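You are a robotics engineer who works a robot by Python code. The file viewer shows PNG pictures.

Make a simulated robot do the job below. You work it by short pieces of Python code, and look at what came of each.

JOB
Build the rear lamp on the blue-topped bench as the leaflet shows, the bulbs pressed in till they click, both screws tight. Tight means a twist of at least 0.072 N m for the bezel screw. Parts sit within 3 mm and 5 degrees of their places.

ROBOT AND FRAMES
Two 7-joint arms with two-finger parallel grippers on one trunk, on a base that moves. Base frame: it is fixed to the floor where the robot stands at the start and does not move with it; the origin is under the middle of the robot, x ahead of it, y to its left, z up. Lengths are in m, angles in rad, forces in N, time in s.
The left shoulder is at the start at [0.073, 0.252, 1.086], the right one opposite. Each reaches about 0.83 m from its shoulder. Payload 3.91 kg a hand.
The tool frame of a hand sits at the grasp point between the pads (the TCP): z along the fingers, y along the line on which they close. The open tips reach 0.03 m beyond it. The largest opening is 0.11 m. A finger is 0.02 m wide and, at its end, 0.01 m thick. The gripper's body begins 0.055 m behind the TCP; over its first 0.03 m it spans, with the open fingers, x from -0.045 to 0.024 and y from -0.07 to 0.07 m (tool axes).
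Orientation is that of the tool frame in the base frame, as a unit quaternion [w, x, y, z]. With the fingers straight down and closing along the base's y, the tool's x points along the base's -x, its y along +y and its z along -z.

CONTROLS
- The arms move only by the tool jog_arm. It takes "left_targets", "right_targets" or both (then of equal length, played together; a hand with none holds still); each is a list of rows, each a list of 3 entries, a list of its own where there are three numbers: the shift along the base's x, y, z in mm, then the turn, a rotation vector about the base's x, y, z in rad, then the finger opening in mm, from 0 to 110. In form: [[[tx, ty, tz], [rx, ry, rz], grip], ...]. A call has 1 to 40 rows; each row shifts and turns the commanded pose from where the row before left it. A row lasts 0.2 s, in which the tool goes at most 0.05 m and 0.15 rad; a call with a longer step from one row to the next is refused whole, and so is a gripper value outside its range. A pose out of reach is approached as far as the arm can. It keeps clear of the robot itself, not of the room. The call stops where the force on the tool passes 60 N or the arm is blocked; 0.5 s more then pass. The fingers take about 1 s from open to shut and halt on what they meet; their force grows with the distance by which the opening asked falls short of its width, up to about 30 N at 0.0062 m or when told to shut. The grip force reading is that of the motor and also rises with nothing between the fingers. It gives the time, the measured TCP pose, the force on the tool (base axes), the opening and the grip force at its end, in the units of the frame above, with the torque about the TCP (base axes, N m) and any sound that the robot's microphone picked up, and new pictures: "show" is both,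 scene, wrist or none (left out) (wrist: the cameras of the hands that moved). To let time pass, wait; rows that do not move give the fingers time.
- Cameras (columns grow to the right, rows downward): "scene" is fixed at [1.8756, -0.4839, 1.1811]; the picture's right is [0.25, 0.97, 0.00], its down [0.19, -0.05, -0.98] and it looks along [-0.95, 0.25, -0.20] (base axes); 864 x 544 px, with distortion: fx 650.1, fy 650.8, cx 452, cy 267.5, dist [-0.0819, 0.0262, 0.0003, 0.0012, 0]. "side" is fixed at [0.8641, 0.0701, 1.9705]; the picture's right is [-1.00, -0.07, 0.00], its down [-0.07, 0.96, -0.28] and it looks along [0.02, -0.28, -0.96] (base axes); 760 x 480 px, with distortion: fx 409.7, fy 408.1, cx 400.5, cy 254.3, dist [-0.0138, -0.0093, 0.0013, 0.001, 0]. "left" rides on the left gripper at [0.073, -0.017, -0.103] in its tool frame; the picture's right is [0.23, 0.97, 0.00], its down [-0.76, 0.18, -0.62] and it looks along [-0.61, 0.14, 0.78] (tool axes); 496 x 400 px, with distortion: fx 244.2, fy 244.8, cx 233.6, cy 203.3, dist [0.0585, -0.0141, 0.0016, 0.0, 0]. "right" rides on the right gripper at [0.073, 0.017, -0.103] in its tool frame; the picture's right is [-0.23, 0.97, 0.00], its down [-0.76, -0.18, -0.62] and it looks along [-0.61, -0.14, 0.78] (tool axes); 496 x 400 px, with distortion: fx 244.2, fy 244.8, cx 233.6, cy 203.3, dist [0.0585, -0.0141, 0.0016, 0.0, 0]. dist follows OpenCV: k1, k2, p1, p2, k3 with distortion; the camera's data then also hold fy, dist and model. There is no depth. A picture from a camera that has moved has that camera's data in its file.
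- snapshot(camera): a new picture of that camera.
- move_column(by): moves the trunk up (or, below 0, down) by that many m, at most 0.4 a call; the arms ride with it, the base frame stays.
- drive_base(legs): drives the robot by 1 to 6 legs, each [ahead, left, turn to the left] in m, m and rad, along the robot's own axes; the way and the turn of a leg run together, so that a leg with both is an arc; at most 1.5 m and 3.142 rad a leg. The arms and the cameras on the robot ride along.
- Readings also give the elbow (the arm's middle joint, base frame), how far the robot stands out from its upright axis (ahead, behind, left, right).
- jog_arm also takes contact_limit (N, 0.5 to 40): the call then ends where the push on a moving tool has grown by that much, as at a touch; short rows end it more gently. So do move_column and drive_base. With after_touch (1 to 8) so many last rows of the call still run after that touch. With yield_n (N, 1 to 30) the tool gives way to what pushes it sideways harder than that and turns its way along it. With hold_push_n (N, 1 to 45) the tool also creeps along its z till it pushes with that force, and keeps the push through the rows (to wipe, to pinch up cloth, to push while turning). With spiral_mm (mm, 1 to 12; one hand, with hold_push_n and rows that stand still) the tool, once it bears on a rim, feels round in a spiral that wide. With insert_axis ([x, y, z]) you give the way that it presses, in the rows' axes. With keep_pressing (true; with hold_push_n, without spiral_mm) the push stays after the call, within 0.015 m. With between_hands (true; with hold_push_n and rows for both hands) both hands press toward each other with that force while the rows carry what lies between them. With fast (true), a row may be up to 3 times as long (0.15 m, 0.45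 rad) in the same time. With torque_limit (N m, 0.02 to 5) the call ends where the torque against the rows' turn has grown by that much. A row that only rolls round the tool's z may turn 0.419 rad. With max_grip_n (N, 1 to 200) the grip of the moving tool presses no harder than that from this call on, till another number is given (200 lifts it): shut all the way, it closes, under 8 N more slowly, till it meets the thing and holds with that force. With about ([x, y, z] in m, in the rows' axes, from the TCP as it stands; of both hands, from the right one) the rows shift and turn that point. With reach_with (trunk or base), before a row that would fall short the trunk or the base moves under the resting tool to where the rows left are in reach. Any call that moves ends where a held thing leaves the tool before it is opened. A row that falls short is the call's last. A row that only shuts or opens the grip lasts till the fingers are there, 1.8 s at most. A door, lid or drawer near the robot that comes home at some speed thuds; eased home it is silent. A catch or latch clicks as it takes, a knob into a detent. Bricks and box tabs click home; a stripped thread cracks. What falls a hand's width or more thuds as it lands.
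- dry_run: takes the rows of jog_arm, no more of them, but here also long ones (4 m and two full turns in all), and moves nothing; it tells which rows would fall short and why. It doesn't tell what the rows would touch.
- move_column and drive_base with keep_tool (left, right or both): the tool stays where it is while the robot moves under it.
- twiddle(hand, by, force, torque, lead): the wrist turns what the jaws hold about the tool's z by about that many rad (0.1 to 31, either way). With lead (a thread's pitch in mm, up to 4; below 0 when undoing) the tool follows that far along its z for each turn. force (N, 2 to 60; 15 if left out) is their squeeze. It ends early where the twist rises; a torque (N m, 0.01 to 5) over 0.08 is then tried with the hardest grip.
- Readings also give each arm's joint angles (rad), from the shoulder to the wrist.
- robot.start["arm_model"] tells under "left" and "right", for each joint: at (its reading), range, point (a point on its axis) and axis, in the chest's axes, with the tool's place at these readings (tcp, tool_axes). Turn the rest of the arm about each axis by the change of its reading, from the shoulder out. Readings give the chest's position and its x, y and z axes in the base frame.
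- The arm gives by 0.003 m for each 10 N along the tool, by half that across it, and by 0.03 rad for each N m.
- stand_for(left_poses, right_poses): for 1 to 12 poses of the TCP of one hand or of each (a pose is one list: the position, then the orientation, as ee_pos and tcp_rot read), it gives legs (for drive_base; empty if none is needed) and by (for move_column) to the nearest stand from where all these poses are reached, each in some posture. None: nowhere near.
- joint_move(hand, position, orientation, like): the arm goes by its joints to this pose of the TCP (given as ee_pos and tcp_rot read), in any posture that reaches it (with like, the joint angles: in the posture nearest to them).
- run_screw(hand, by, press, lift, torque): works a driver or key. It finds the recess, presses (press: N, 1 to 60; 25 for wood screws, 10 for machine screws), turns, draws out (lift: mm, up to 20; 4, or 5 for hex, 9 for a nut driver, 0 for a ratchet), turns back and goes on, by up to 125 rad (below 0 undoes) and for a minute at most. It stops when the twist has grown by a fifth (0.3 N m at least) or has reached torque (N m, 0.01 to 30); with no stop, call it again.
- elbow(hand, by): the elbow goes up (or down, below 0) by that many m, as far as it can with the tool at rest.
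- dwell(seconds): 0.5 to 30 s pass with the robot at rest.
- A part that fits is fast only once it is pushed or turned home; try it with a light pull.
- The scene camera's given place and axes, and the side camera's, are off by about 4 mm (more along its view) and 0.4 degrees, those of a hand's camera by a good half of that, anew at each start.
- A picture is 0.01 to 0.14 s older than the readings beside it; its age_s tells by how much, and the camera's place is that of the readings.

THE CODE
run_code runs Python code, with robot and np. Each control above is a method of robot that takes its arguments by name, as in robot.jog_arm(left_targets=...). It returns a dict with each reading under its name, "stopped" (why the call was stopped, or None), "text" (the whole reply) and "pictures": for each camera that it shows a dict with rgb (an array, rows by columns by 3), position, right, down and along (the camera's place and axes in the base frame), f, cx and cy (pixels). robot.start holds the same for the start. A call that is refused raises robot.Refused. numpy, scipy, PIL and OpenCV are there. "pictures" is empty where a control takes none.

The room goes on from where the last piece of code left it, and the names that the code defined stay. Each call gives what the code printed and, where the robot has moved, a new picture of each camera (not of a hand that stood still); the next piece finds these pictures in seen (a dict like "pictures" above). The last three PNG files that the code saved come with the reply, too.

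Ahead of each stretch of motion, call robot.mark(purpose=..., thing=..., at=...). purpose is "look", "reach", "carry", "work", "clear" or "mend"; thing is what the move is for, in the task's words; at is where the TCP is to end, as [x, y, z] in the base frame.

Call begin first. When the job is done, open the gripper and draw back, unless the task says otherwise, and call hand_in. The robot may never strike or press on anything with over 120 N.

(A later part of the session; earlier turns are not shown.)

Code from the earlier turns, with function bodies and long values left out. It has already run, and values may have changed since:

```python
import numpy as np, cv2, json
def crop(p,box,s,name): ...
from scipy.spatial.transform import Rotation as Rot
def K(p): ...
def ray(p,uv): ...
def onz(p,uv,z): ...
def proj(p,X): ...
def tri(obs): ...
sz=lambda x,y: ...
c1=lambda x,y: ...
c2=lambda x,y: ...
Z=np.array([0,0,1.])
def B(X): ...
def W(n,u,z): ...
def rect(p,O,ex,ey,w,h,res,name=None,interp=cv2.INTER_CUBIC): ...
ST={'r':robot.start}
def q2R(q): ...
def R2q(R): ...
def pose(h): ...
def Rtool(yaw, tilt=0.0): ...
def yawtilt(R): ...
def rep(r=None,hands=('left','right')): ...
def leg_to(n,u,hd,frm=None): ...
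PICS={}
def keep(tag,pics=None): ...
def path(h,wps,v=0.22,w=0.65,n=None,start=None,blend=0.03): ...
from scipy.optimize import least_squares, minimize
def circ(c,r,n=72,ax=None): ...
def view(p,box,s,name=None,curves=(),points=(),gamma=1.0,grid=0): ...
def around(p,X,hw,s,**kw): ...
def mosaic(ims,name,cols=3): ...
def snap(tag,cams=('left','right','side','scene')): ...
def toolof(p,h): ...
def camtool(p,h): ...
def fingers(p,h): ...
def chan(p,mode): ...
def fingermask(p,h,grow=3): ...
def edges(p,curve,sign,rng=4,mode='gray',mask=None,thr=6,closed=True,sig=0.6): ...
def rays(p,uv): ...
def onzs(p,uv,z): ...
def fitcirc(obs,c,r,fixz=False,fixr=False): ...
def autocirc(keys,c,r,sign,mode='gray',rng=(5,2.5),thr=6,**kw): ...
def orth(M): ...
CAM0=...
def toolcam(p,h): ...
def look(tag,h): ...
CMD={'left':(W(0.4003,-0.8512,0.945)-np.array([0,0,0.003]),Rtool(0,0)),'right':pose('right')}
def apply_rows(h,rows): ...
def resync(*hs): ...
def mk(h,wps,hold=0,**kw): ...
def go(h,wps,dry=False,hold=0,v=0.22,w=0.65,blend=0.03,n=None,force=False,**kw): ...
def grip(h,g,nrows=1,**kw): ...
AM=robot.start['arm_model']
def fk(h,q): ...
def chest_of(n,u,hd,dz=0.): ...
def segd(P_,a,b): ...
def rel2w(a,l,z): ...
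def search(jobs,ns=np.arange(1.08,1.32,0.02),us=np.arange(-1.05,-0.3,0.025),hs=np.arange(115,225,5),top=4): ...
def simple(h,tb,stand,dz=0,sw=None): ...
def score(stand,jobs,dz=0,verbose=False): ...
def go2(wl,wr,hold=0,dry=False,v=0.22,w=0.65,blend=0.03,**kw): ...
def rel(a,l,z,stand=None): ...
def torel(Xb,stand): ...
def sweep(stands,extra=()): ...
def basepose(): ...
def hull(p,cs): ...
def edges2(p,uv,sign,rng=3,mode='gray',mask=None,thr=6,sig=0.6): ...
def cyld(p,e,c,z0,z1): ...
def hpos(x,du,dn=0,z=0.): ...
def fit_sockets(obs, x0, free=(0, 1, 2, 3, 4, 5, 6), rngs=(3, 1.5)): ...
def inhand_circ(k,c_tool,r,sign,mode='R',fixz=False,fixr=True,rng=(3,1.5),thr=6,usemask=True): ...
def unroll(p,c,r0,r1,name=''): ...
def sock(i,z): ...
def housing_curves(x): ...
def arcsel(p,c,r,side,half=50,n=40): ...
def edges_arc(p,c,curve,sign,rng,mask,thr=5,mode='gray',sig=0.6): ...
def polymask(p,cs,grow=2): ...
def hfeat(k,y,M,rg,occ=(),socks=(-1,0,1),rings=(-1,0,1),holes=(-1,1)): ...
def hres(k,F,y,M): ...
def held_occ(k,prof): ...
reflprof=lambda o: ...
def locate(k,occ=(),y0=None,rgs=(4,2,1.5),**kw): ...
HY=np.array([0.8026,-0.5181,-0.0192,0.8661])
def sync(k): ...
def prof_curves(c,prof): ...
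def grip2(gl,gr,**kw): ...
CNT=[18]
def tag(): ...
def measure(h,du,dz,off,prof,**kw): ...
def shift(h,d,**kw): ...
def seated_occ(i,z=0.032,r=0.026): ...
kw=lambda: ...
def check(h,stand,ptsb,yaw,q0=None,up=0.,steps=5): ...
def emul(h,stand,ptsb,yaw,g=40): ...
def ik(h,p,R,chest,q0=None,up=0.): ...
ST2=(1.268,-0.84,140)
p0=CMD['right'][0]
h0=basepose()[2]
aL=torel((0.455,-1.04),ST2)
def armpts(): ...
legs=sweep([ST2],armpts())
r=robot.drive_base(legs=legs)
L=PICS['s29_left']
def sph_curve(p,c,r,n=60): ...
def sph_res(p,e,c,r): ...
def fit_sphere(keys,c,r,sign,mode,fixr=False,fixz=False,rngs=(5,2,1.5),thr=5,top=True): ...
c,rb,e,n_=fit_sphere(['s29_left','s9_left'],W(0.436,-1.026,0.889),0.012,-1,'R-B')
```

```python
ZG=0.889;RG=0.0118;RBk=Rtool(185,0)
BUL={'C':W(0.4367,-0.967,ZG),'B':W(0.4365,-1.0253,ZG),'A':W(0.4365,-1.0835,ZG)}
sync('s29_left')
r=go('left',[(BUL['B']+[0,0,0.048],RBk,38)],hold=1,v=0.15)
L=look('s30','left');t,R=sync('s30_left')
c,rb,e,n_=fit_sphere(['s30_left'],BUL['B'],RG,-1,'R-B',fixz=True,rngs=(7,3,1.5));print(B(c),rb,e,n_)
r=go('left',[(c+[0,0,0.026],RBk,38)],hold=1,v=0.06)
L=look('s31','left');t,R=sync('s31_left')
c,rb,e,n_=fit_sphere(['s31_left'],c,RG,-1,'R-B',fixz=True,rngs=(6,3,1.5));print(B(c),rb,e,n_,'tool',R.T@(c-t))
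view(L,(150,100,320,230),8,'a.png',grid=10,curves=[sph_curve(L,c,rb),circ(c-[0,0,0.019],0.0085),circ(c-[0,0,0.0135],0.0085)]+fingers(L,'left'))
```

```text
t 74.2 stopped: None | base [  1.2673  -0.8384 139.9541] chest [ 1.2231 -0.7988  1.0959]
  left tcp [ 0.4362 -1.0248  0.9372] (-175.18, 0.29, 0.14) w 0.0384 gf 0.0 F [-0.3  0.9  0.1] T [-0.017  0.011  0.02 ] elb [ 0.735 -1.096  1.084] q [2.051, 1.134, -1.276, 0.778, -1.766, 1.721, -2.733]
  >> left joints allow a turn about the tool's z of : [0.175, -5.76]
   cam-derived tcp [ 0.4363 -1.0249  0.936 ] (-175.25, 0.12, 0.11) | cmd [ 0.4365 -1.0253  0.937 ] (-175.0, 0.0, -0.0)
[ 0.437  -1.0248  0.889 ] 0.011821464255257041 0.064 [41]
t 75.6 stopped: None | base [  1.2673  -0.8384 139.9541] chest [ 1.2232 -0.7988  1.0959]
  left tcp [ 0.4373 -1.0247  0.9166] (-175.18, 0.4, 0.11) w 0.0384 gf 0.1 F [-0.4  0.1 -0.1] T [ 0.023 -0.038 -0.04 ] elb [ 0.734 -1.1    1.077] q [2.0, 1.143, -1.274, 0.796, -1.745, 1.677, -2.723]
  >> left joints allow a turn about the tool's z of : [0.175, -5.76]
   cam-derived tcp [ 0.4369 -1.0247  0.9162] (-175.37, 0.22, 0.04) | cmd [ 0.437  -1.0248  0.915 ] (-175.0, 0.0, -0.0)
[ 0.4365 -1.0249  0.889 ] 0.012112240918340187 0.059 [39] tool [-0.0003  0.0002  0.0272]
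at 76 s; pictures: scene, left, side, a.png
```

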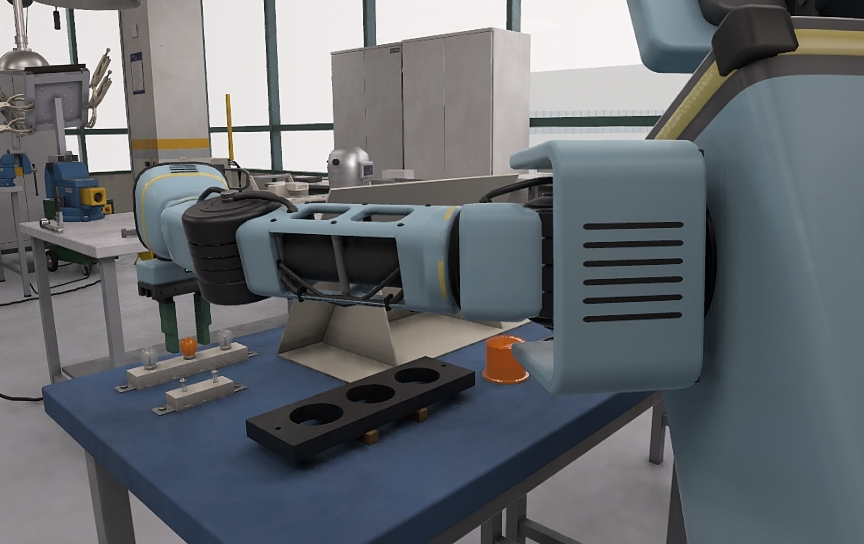

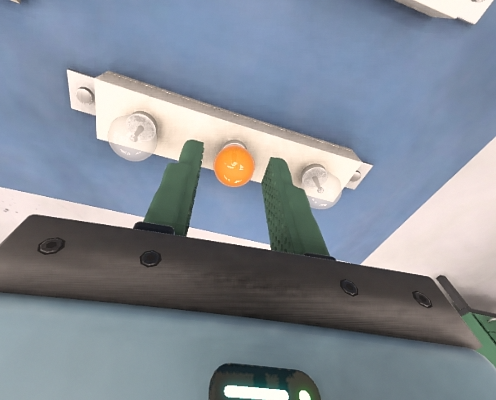

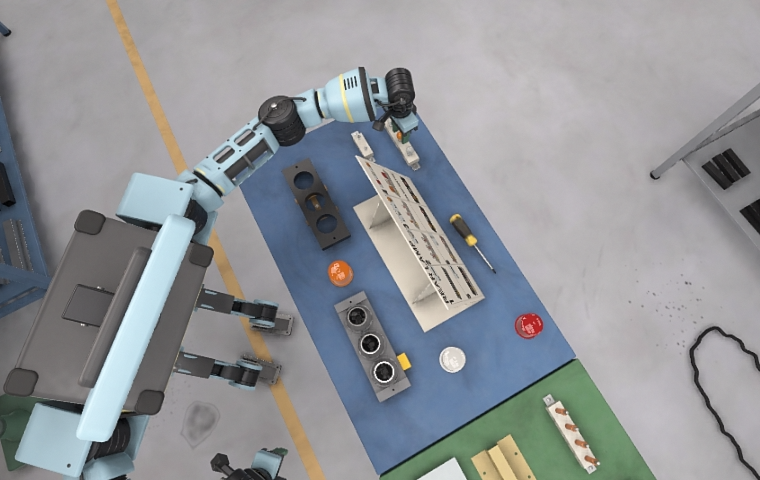

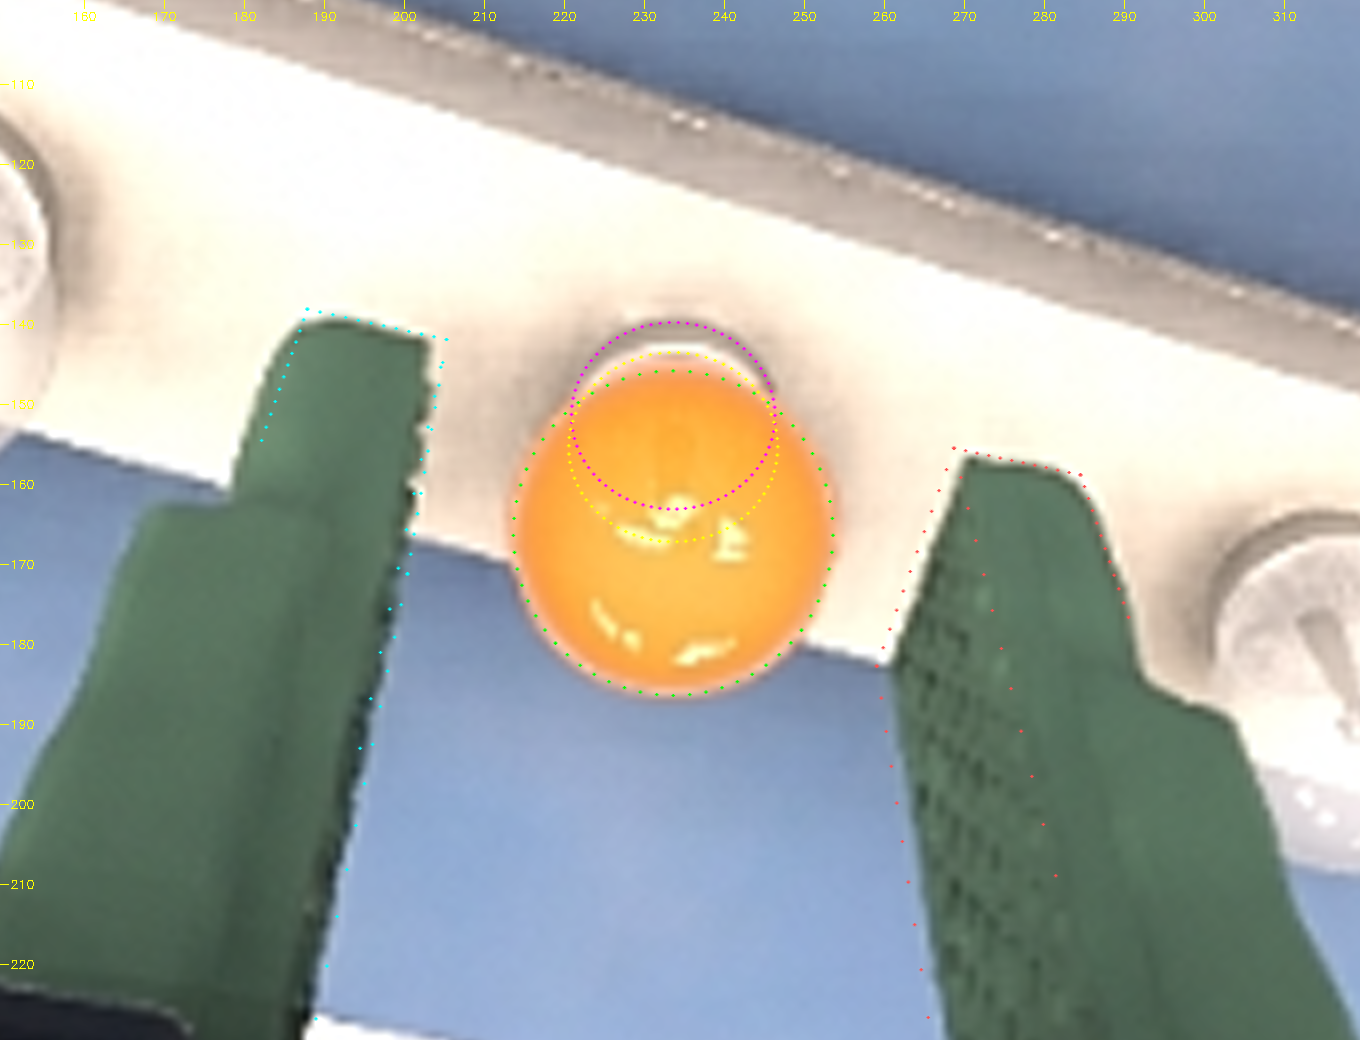

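```python
keep('s31f',{k:seen[k] for k in('scene','side')})
Cs=PICS['s31f_scene']
d=np.array([188,344.9])-proj(Cs,c)[0];print('scene offset px',d)
Cq=dict(Cs);Cq['cx']=Cs['cx']+d[0];Cq['cy']=Cs['cy']+d[1]
view(Cq,(150,305,230,370),14,'a.png',grid=5,gamma=0.7,curves=[sph_curve(Cq,c,0.012)]+fingers(L,'left'))
```

```text
scene offset px [-4.8655  2.4457]
at 76 s; pictures: a.png
```

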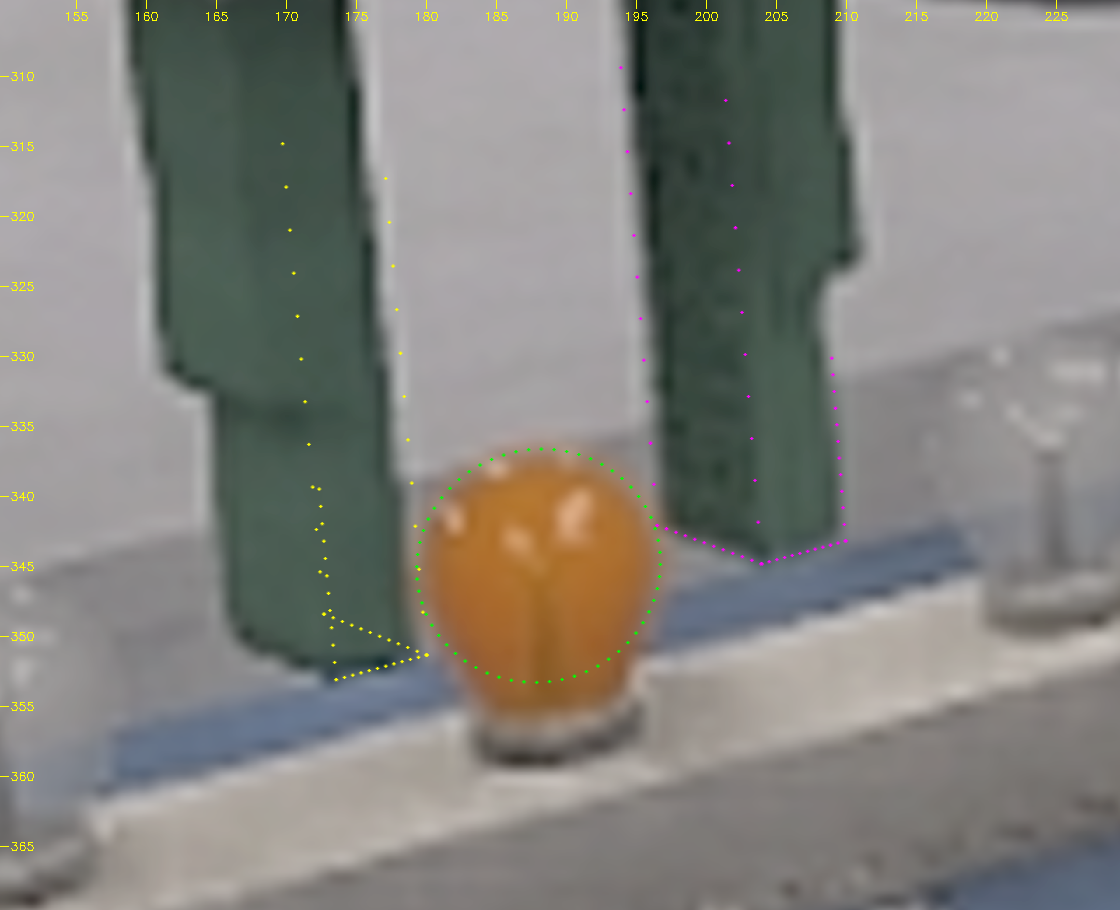

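```python
rows=[[[0,0,-1.5],[0,0,0],34.],[[0,0,0],[0,0,0],0.]]
r=robot.jog_arm(left_targets=rows,max_grip_n=14);apply_rows('left',rows);rep(r,('left',))
L=look('s32','left');t,R=sync('s32_left')
c,rb,e,n_=fit_sphere(['s32_left'],c,0.012,-1,'R-B',fixz=True,rngs=(4,2,1.5));print(B(c),rb,e,n_,'tool',R.T@(c-t));gB=R.T@(c-t)
assert r['left_gripper_width']>0.02
robot.mark(purpose='carry',thing='amber bulb',at=list(hpos(HY,0.078,0,0.93)))
p0=CMD['left'][0]
r=go('left',[(p0+[0,0,0.045],None,0)],v=0.08,hold=0)
L=look('s33','left');keep('s33f',robot.snapshot(camera='scene')['pictures'])
mosaic([view(L,(185,110,285,210),7,grid=10),view(PICS['s33f_scene'],(155,285,225,355),10,grid=5,gamma=0.7)],'m.png')
```

```text
t 76.9 stopped: None | base [  1.2673  -0.8384 139.9541] chest [ 1.2232 -0.7988  1.0959]
  left tcp [ 0.4371 -1.0255  0.9142] (-174.78, 0.29, 0.14) w 0.0236 gf 11.4 F [ 0.7 -1.   0.7] T [ 0.008 -0.005 -0.02 ] elb [ 0.734 -1.1    1.077] q [1.997, 1.143, -1.274, 0.798, -1.745, 1.676, -2.714]
  >> left joints allow a turn about the tool's z of : [0.175, -5.76]
   cam-derived tcp [ 0.4368 -1.0263  0.9149] (-174.89, 0.22, 0.02) | cmd [ 0.4369 -1.0247  0.9147] (-175.0, 0.0, -0.0)
[ 0.4363 -1.0267  0.889 ] 0.011985007345817858 0.05 [29] tool [-0.0004  0.0003  0.0259]
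t 78.3 stopped: None | base [  1.2673  -0.8384 139.9541] chest [ 1.2232 -0.7988  1.0959]
  left tcp [ 0.4365 -1.0278  0.9584] (-174.78, 0.29, 0.14) w 0.0236 gf 11.5 F [ 1.1  0.7 -0.4] T [ 0.008 -0.005  0.01 ] elb [ 0.734 -1.094  1.094] q [2.1, 1.124, -1.265, 0.761, -1.796, 1.77, -2.738]
  >> left joints allow a turn about the tool's z of : [0.175, -5.76]
   cam-derived tcp [ 0.4371 -1.0275  0.9584] (-174.94, 0.18, 0.11) | cmd [ 0.4368 -1.0263  0.9599] (-175.0, 0.0, -0.0)
at 78 s; pictures: scene, left, side, m.png
```

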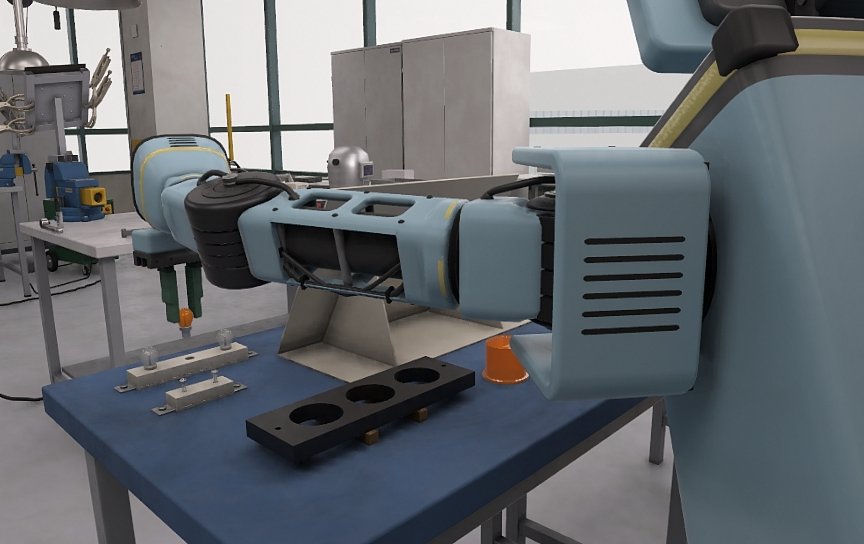

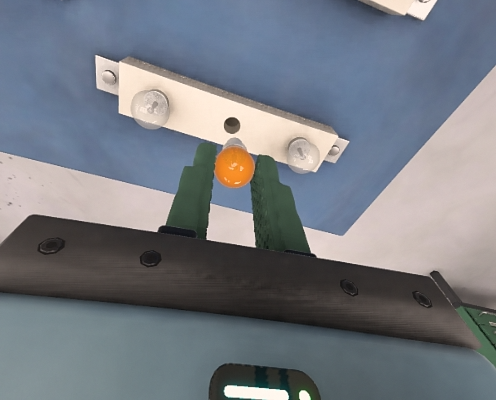

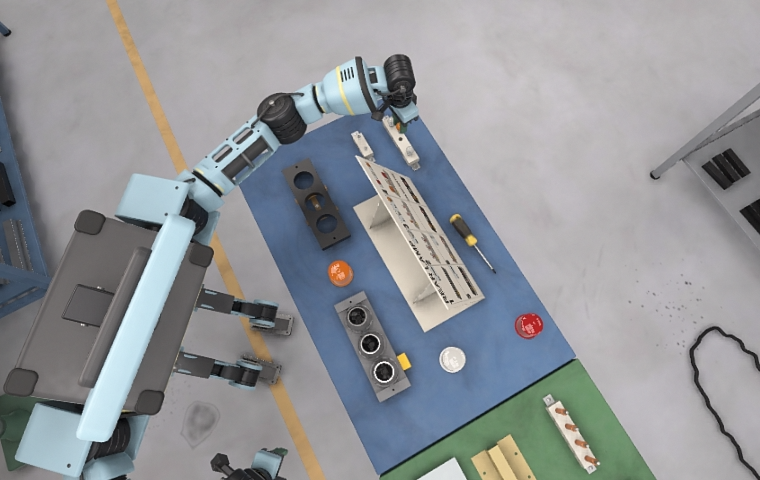

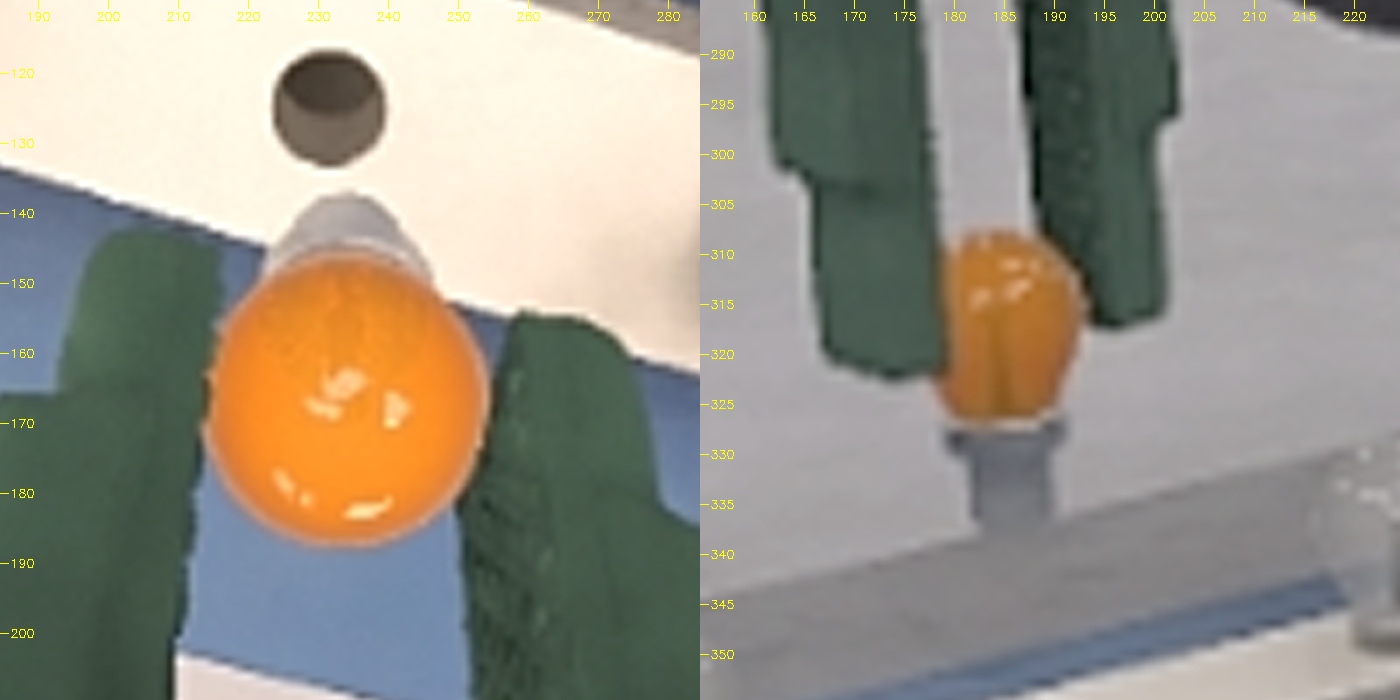

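```python
def toolcamdict(k):
    p=PICS[k];h=k.split('_')[1];q=dict(p);t,Rc=CAM0[h];F=np.diag([1.,-1,-1])
    q.update(position=F@t,right=F@Rc[:,0],down=F@Rc[:,1],along=F@Rc[:,2]);return q,F
def captip(k,g,sign=1,mode='gray',half=45):
    q,F=toolcamdict(k);c=F@(g+[0,0,0.031])
    for rg in(3,1.5):
        e=edges_arc(q,c,arcsel(q,c,0.006,'near',half),sign,rg,None,4,mode);c,_,er=fitcirc([(q,e)],c,0.006,fixz=True,fixr=True)
    return F@c,round(er,3),len(e)
print('cap tip',captip('s33_left',gB),'globe',gB)
offB=gB+[0,0,0.031]
bulbprof=lambda o:[(o[0],o[1],o[2]-0.031,0.014),(o[0],o[1],o[2]-0.036,0.012),(o[0],o[1],o[2]-0.012,0.0087),(o[0],o[1],o[2],0.0062)]
sync('s33_left');p0=CMD['left'][0]
tg=hpos(HY,0.078,0,HY[3]+0.0125+0.006)-RBk@offB
VIA=[W(0.52,-1.045,0.985),W(0.725,-1.04,0.985),W(0.79,-0.84,0.985)]
r=go('left',[(v_,None,0) for v_ in VIA]+[(np.r_[tg[:2],0.985],None,0),(tg,None,0)],hold=1,blend=0.035)
CNT[0]=33
OCC3=[seated_occ(i) for i in(-1,0,1)]
e,y,k=measure('left',0.078,0.0125,offB,bulbprof(offB),socks=(),occ=OCC3)
t,R=toolcam(PICS[k],'left')
view(PICS[k],(130,70,400,230),5,'a.png',grid=10,gamma=0.7,curves=[circ(hpos(y,0.078,0,y[3]+0.0125),0.0095),circ(t+R@offB,0.006)]+[circ(hpos(y,i*0.078,0,y[3]+0.0035),0.0372) for i in(0,1)]+[circ(hpos(y,i*0.078,0,y[3]+0.032),0.025) for i in(0,1)])
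```

```text
cap tip (array([-0.0006,  0.0004,  0.0569]), 0.06, 40) globe [-0.0004  0.0003  0.0259]
t 83.4 stopped: None | base [  1.2673  -0.8384 139.9541] chest [ 1.2231 -0.7988  1.0959]
  left tcp [ 0.8059 -0.4354  0.9425] (-174.78, 0.18, 0.18) w 0.0233 gf 14.9 F [-0.3 -0.1  0.1] T [-0.02   0.025 -0.01 ] elb [ 0.815 -0.744  1.105] q [2.157, -0.002, -1.494, 0.934, -1.58, 1.663, -1.414]
  >> left joints allow a turn about the tool's z of : [1.571, -4.363]
   cam-derived tcp [ 0.8048 -0.4376  0.9408] (-174.84, 0.04, 0.06) | cmd [ 0.8045 -0.4398  0.9415] (-175.0, 0.0, -0.0)
   housing in s34_left [ 0.8018 -0.519  -0.0193  0.8643] res 0.077 [('ro', -1, 21), ('ro', 0, 40), ('ro', 1, 40), ('hole', 1, 30)]
   target - held point (bench, mm) [-1.1 -3.  -7. ] tool [-1.3  2.9  7. ]
at 83 s; pictures: scene, left, side, a.png
```

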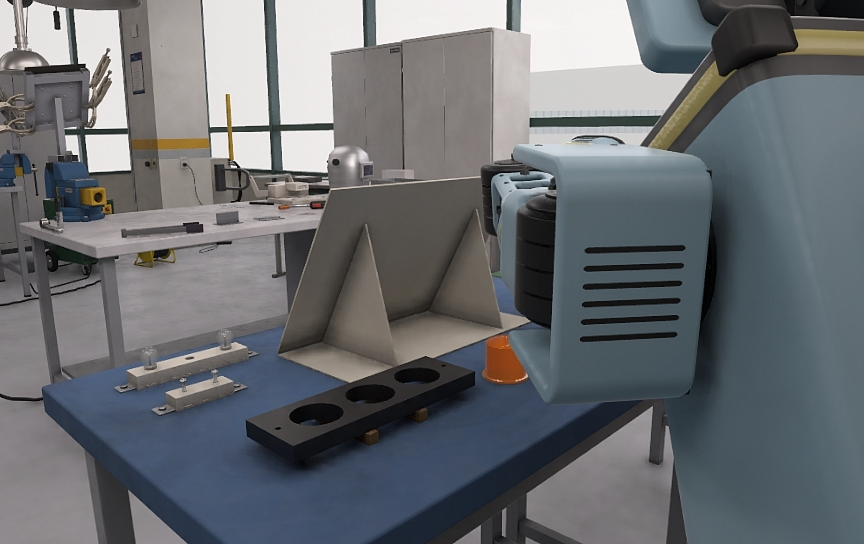

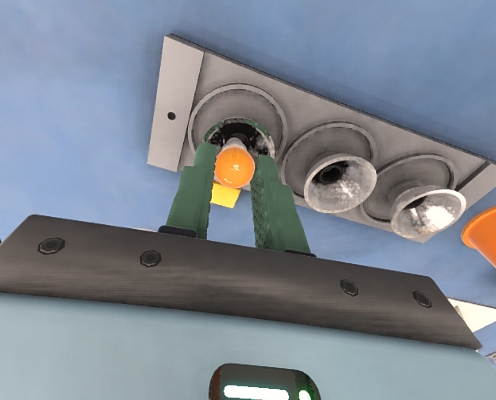

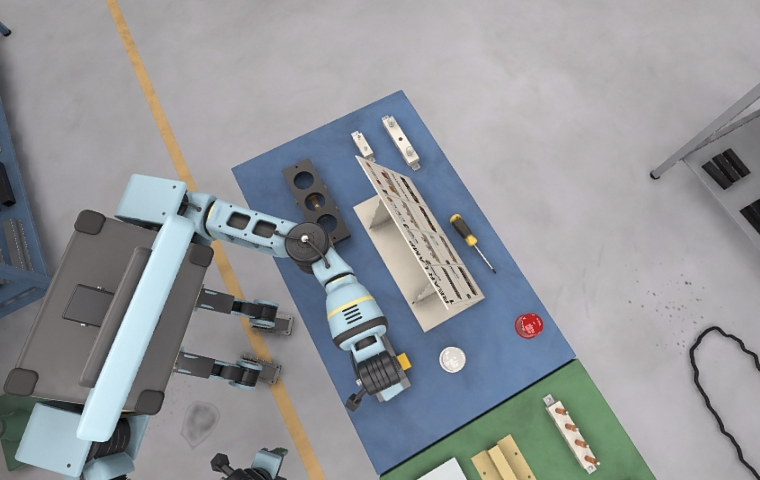

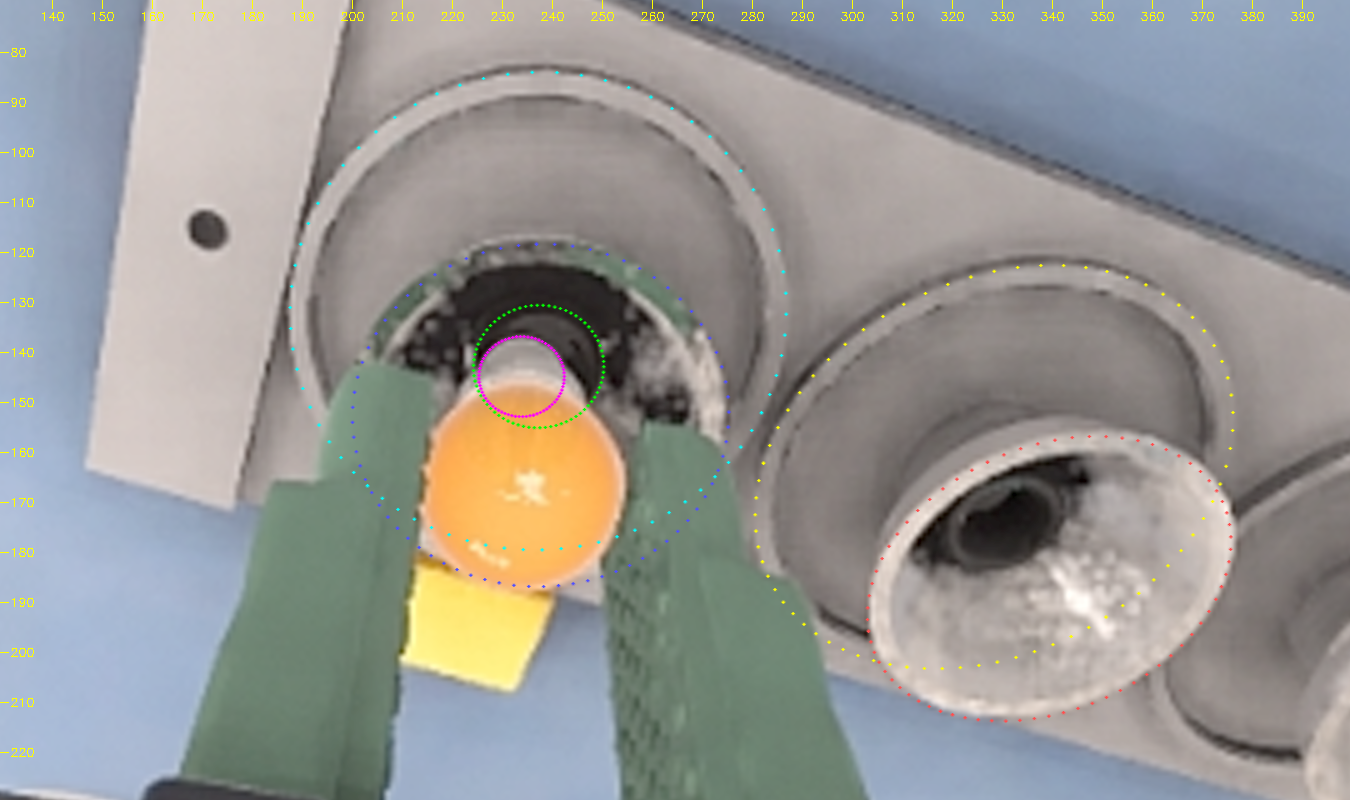

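```python
def align(h,e,du,dz,off,prof,gap=0.002,tol=0.0008,tries=3,gain=0.8,**kw):
    for i in range(tries):
        shift(h,np.array([e[0]*gain,e[1]*gain,e[2]+gap]),hold=1,n=3 if np.linalg.norm(e)>0.005 else 2)
        e,y,k=measure(h,du,dz,off,prof,**dict(kw))
        if np.hypot(e[0],e[1])<tol: break
    return e,y,k
e,y,k=align('left',e,0.078,0.0125,offB,bulbprof(offB),socks=(),occ=OCC3)
print('cap tip',captip(k,gB,-1))
if np.hypot(e[0],e[1])<0.0009:
    p0=CMD['left'][0]
    r=go('left',[(p0+[e[0]*.7,e[1]*.7,-0.0008],None,0),(p0+e*[.7,.7,1]+[0,0,-0.0063],None,0)],n=5,contact_limit=4)
    e,y,k=measure('left',0.078,0.0125,offB,bulbprof(offB),socks=(),occ=OCC3)
t,R=toolcam(PICS[k],'left')
view(PICS[k],(170,100,300,210),9,'a.png',grid=10,gamma=0.7,curves=[circ(hpos(y,0.078,0,y[3]+0.0125),0.0095),circ(t+R@offB,0.006),sph_curve(PICS[k],t+R@gB,0.012)])
```

```text
t 84.4 stopped: None | base [  1.2673  -0.8384 139.9541] chest [ 1.2232 -0.7988  1.0959]
  left tcp [ 0.8059 -0.4415  0.9377] (-174.93, 0.18, 0.18) w 0.0233 gf 14.4 F [ 0.8  0.8 -0.2] T [-0.003  0.014 -0.01 ] elb [ 0.808 -0.749  1.102] q [2.149, 0.021, -1.496, 0.974, -1.581, 1.656, -1.398]
  >> left joints allow a turn about the tool's z of : [1.571, -4.363]
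   cam-derived tcp [ 0.8039 -0.4421  0.9383] (-174.84, 0.14, -0.1) | cmd [ 0.8039 -0.44    0.9357] (-175.0, 0.0, -0.0)
   housing in s35_left [ 0.801  -0.5183 -0.0189  0.866 ] res 0.047 [('ro', -1, 22), ('ro', 0, 37), ('ro', 1, 40), ('hole', 1, 30)]
   target - held point (bench, mm) [-0.8  2.1 -2.9] tool [-0.6 -2.2  2.9]
t 85.1 stopped: None | base [  1.2673  -0.8384 139.9541] chest [ 1.2232 -0.7988  1.0959]
  left tcp [ 0.8028 -0.4407  0.9374] (-174.78, 0.18, 0.18) w 0.0233 gf 15.0 F [ 0.2  0.3 -0.2] T [ 0.008 -0.005  0.   ] elb [ 0.812 -0.75   1.102] q [2.147, 0.014, -1.497, 0.958, -1.583, 1.655, -1.407]
  >> left joints allow a turn about the tool's z of : [1.571, -4.363]
   cam-derived tcp [ 0.8024 -0.4406  0.937 ] (-174.7, 0.07, 0.05) | cmd [ 0.8032 -0.4404  0.9373] (-175.0, 0.0, -0.0)
   housing in s36_left [ 0.8013 -0.5183 -0.0181  0.8662] res 0.075 [('ro', -1, 21), ('ro', 0, 39), ('ro', 1, 40), ('hole', 1, 30)]
   target - held point (bench, mm) [ 0.8  0.7 -1.5] tool [ 0.8 -0.6  1.5]
t 85.8 stopped: None | base [  1.2673  -0.8384 139.9541] chest [ 1.2232 -0.7988  1.0959]
  left tcp [ 0.8018 -0.4405  0.9377] (-174.78, 0.18, 0.18) w 0.0233 gf 14.7 F [-0.  -0.2 -0.3] T [ 0.011  0.017 -0.04 ] elb [ 0.811 -0.745  1.104] q [2.149, 0.012, -1.496, 0.949, -1.583, 1.656, -1.412]
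  >> left joints allow a turn about the tool's z of : [1.571, -4.363]
   cam-derived tcp [ 0.8005 -0.44    0.9363] (-174.88, -0.02, -0.06) | cmd [ 0.803  -0.44    0.9375] (-175.0, 0.0, -0.0)
   housing in s37_left [ 0.8    -0.5183 -0.0192  0.8644] res 0.067 [('ro', -1, 19), ('ro', 0, 40), ('ro', 1, 40), ('hole', 1, 30)]
   target - held point (bench, mm) [ 1.3 -0.  -2.5] tool [1.3 0.2 2.5]
cap tip (array([-0.0006,  0.0003,  0.0569]), 0.011, 40)
at 86 s; pictures: scene, left, side, a.png
```

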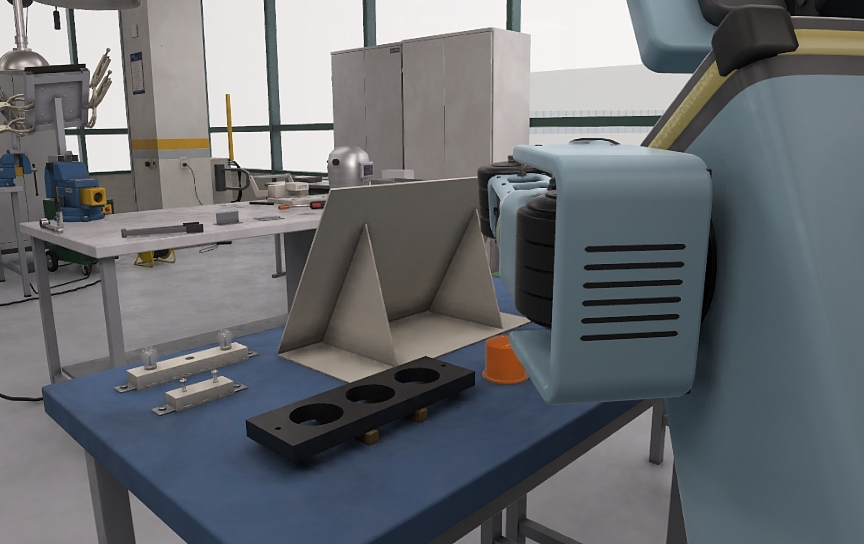

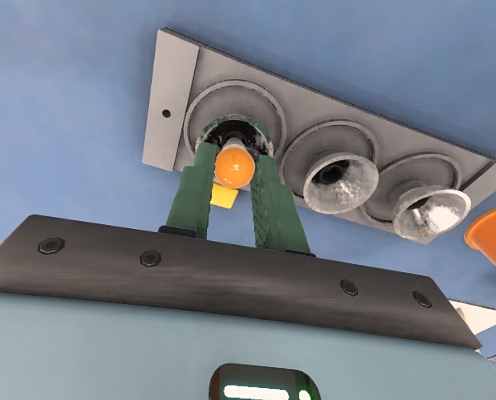

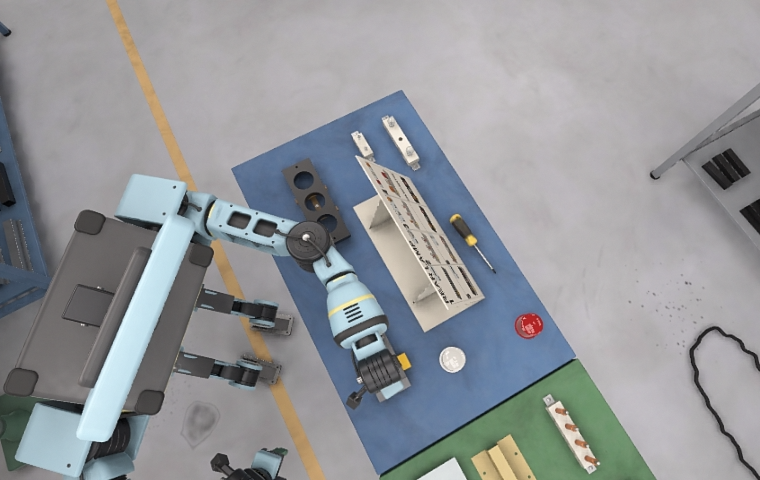

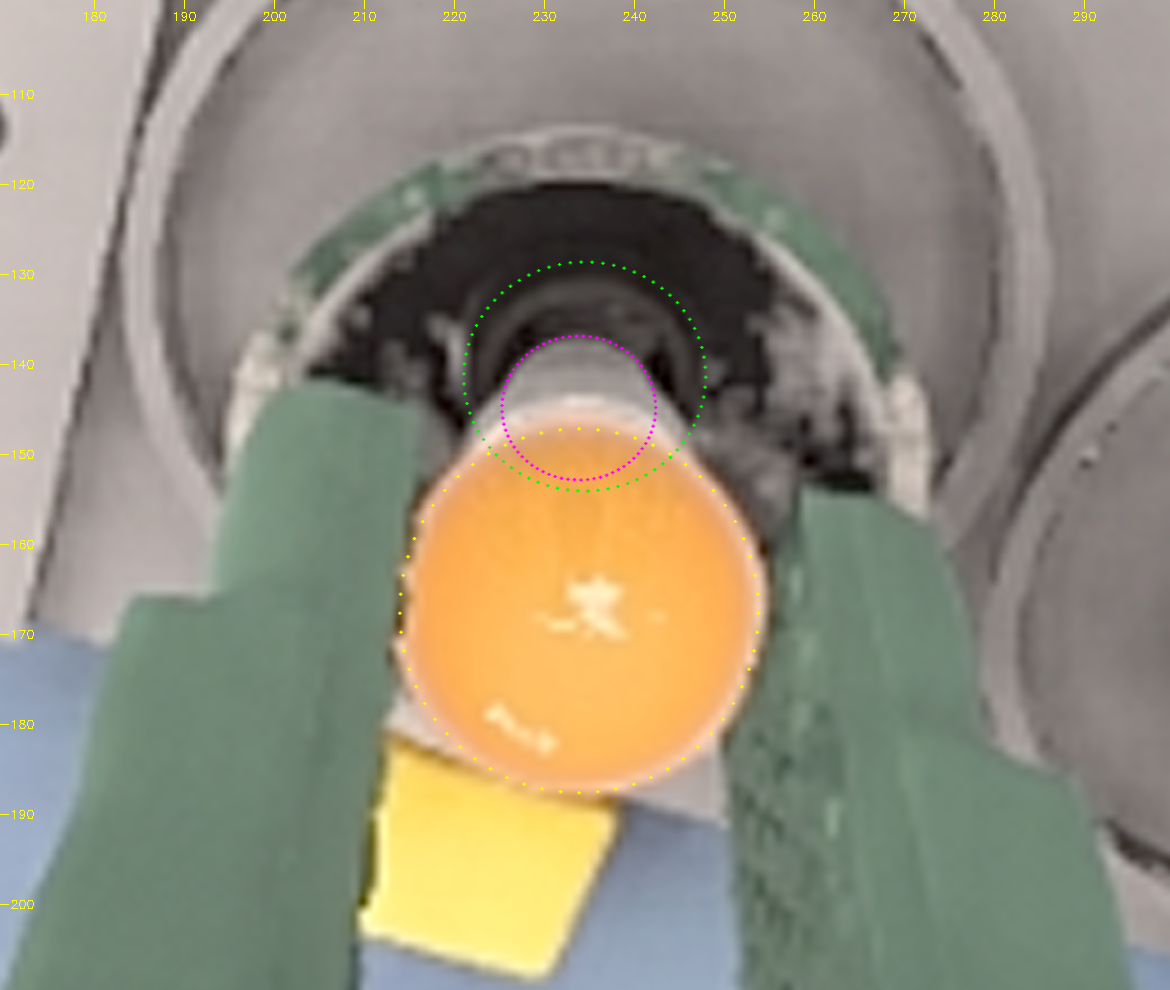

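```python
p0=CMD['left'][0]
r=go('left',[(p0+[e[0]*.7,e[1]*.7,-0.001],None,0),(p0+e*[.7,.7,1]+[0,0,-0.0063],None,0)],n=5,contact_limit=4)
e,y,k=measure('left',0.078,0.0125,offB,bulbprof(offB),socks=(),occ=OCC3)
t,R=toolcam(PICS[k],'left')
view(PICS[k],(170,100,300,210),9,'a.png',grid=10,gamma=0.7,curves=[circ(hpos(y,0.078,0,y[3]+0.0125),0.0095),circ(t+R@(offB-[0,0,0.012]),0.0085),sph_curve(PICS[k],t+R@gB,0.012)])
```

```text
t 87.3 stopped: stopped in row 5 (left hand): the force on the tool changed by as much as was asked; the commanded pose now lies on the row's line, as far along as the tool got | base [  1.2674  -0.8384 139.9541] chest [ 1.2232 -0.799   1.0959]
  left tcp [ 0.803  -0.4393  0.934 ] (-174.78, 0.33, 0.25) w 0.0233 gf 14.4 F [-0.  -1.3  0.4] T [-0.072 -0.001  0.02 ] elb [ 0.815 -0.746  1.101] q [2.143, 0.005, -1.499, 0.946, -1.587, 1.651, -1.408]
  >> left joints allow a turn about the tool's z of : [1.571, -4.363]
  >> stopped in row 5 (left hand) : the force on the tool changed by as much as was asked; the commanded pose now lies on the row's line, as far along as the tool got
   cam-derived tcp [ 0.8037 -0.4384  0.9328] (-174.79, 0.05, 0.03) | cmd [ 0.8037 -0.4384  0.9328] (-174.79, 0.05, 0.03)
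   housing in s38_left [ 0.8011 -0.518  -0.0185  0.8651] res 0.077 [('ro', -1, 21), ('ro', 0, 40), ('ro', 1, 40), ('hole', 1, 30)]
   target - held point (bench, mm) [-0.7 -1.1  1.7] tool [-0.8  1.1 -1.7]
at 87 s; pictures: scene, left, side, a.png
```

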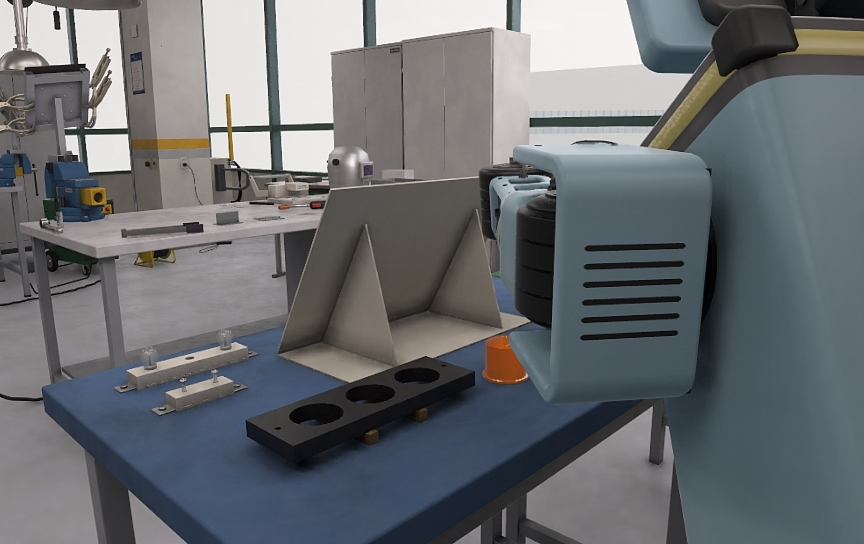

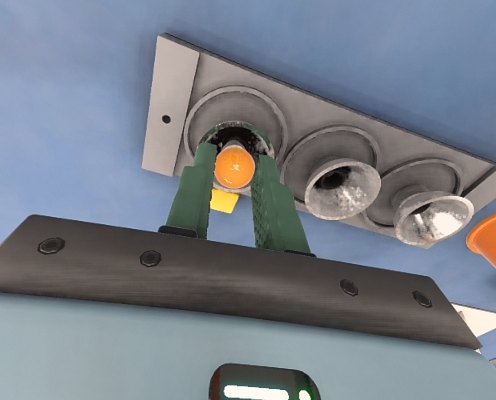

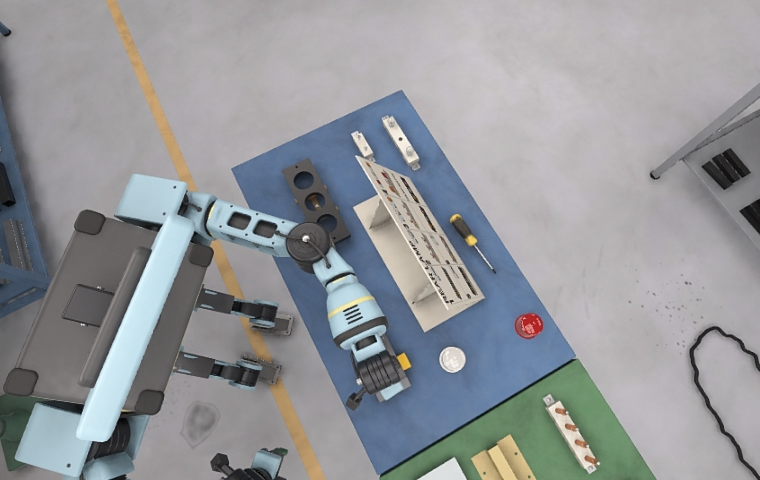

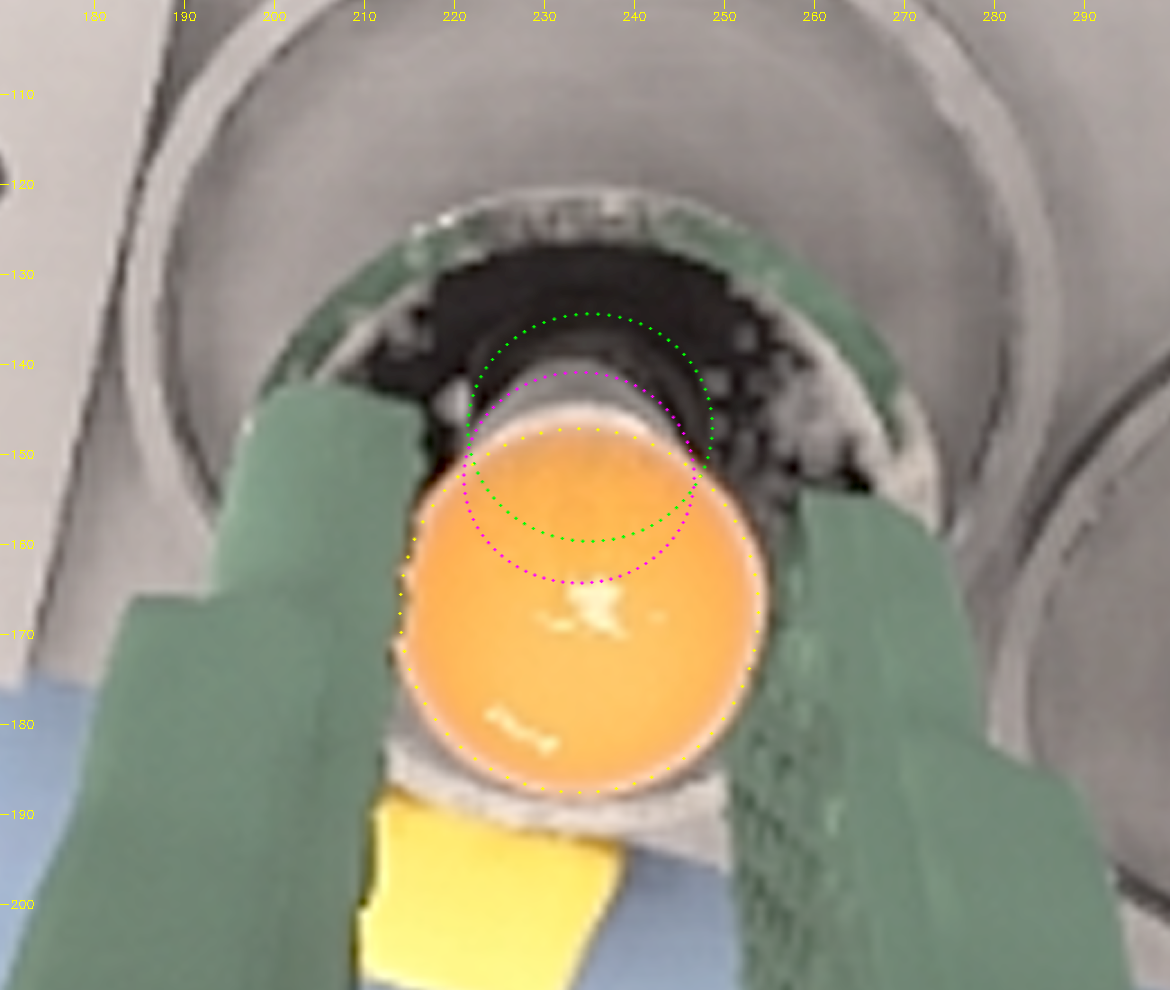

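```python
p0=CMD['left'][0]
r=go('left',[(p0+[e[0]*.7,e[1]*.7,-0.0003],None,0),(p0+[e[0]*.7,e[1]*.7,-0.0052],None,0)],n=4,hold=2,contact_limit=8)
e,y,k=measure('left',0.078,0.0125,offB,bulbprof(offB),socks=(),occ=OCC3)
t,R=toolcam(PICS[k],'left')
view(PICS[k],(170,100,300,210),9,'a.png',grid=10,gamma=0.7,curves=[circ(hpos(y,0.078,0,y[3]+0.0125),0.0095),circ(t+R@(offB-[0,0,0.012]),0.0085),sph_curve(PICS[k],t+R@gB,0.012)])
```

```text
t 88.6 stopped: None | base [  1.2673  -0.8384 139.9541] chest [ 1.2231 -0.799   1.0959]
  left tcp [ 0.8044 -0.4389  0.9292] (-174.78, 0.29, 0.14) w 0.0233 gf 14.6 F [-1.1 -1.5  0.1] T [-0.07   0.057 -0.01 ] elb [ 0.81  -0.749  1.096] q [2.135, 0.01, -1.504, 0.958, -1.59, 1.646, -1.403]
  >> left_mean force : [-0.5, -1.84, 0.45]
  >> right_mean force : [0.04, 0.1, 0.06]
  >> left joints allow a turn about the tool's z of : [1.571, -4.363]
   cam-derived tcp [ 0.8038 -0.4385  0.9282] (-174.83, 0.19, 0.07) | cmd [ 0.8032 -0.4392  0.9276] (-174.79, 0.05, 0.03)
   housing in s39_left [ 0.8011 -0.5169 -0.0192  0.8652] res 0.064 [('ro', -1, 20), ('ro', 0, 40), ('ro', 1, 40), ('hole', 1, 30)]
   target - held point (bench, mm) [-0.7  0.1  6.4] tool [-0.7 -0.1 -6.4]
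at 89 s; pictures: scene, left, side, a.png
```

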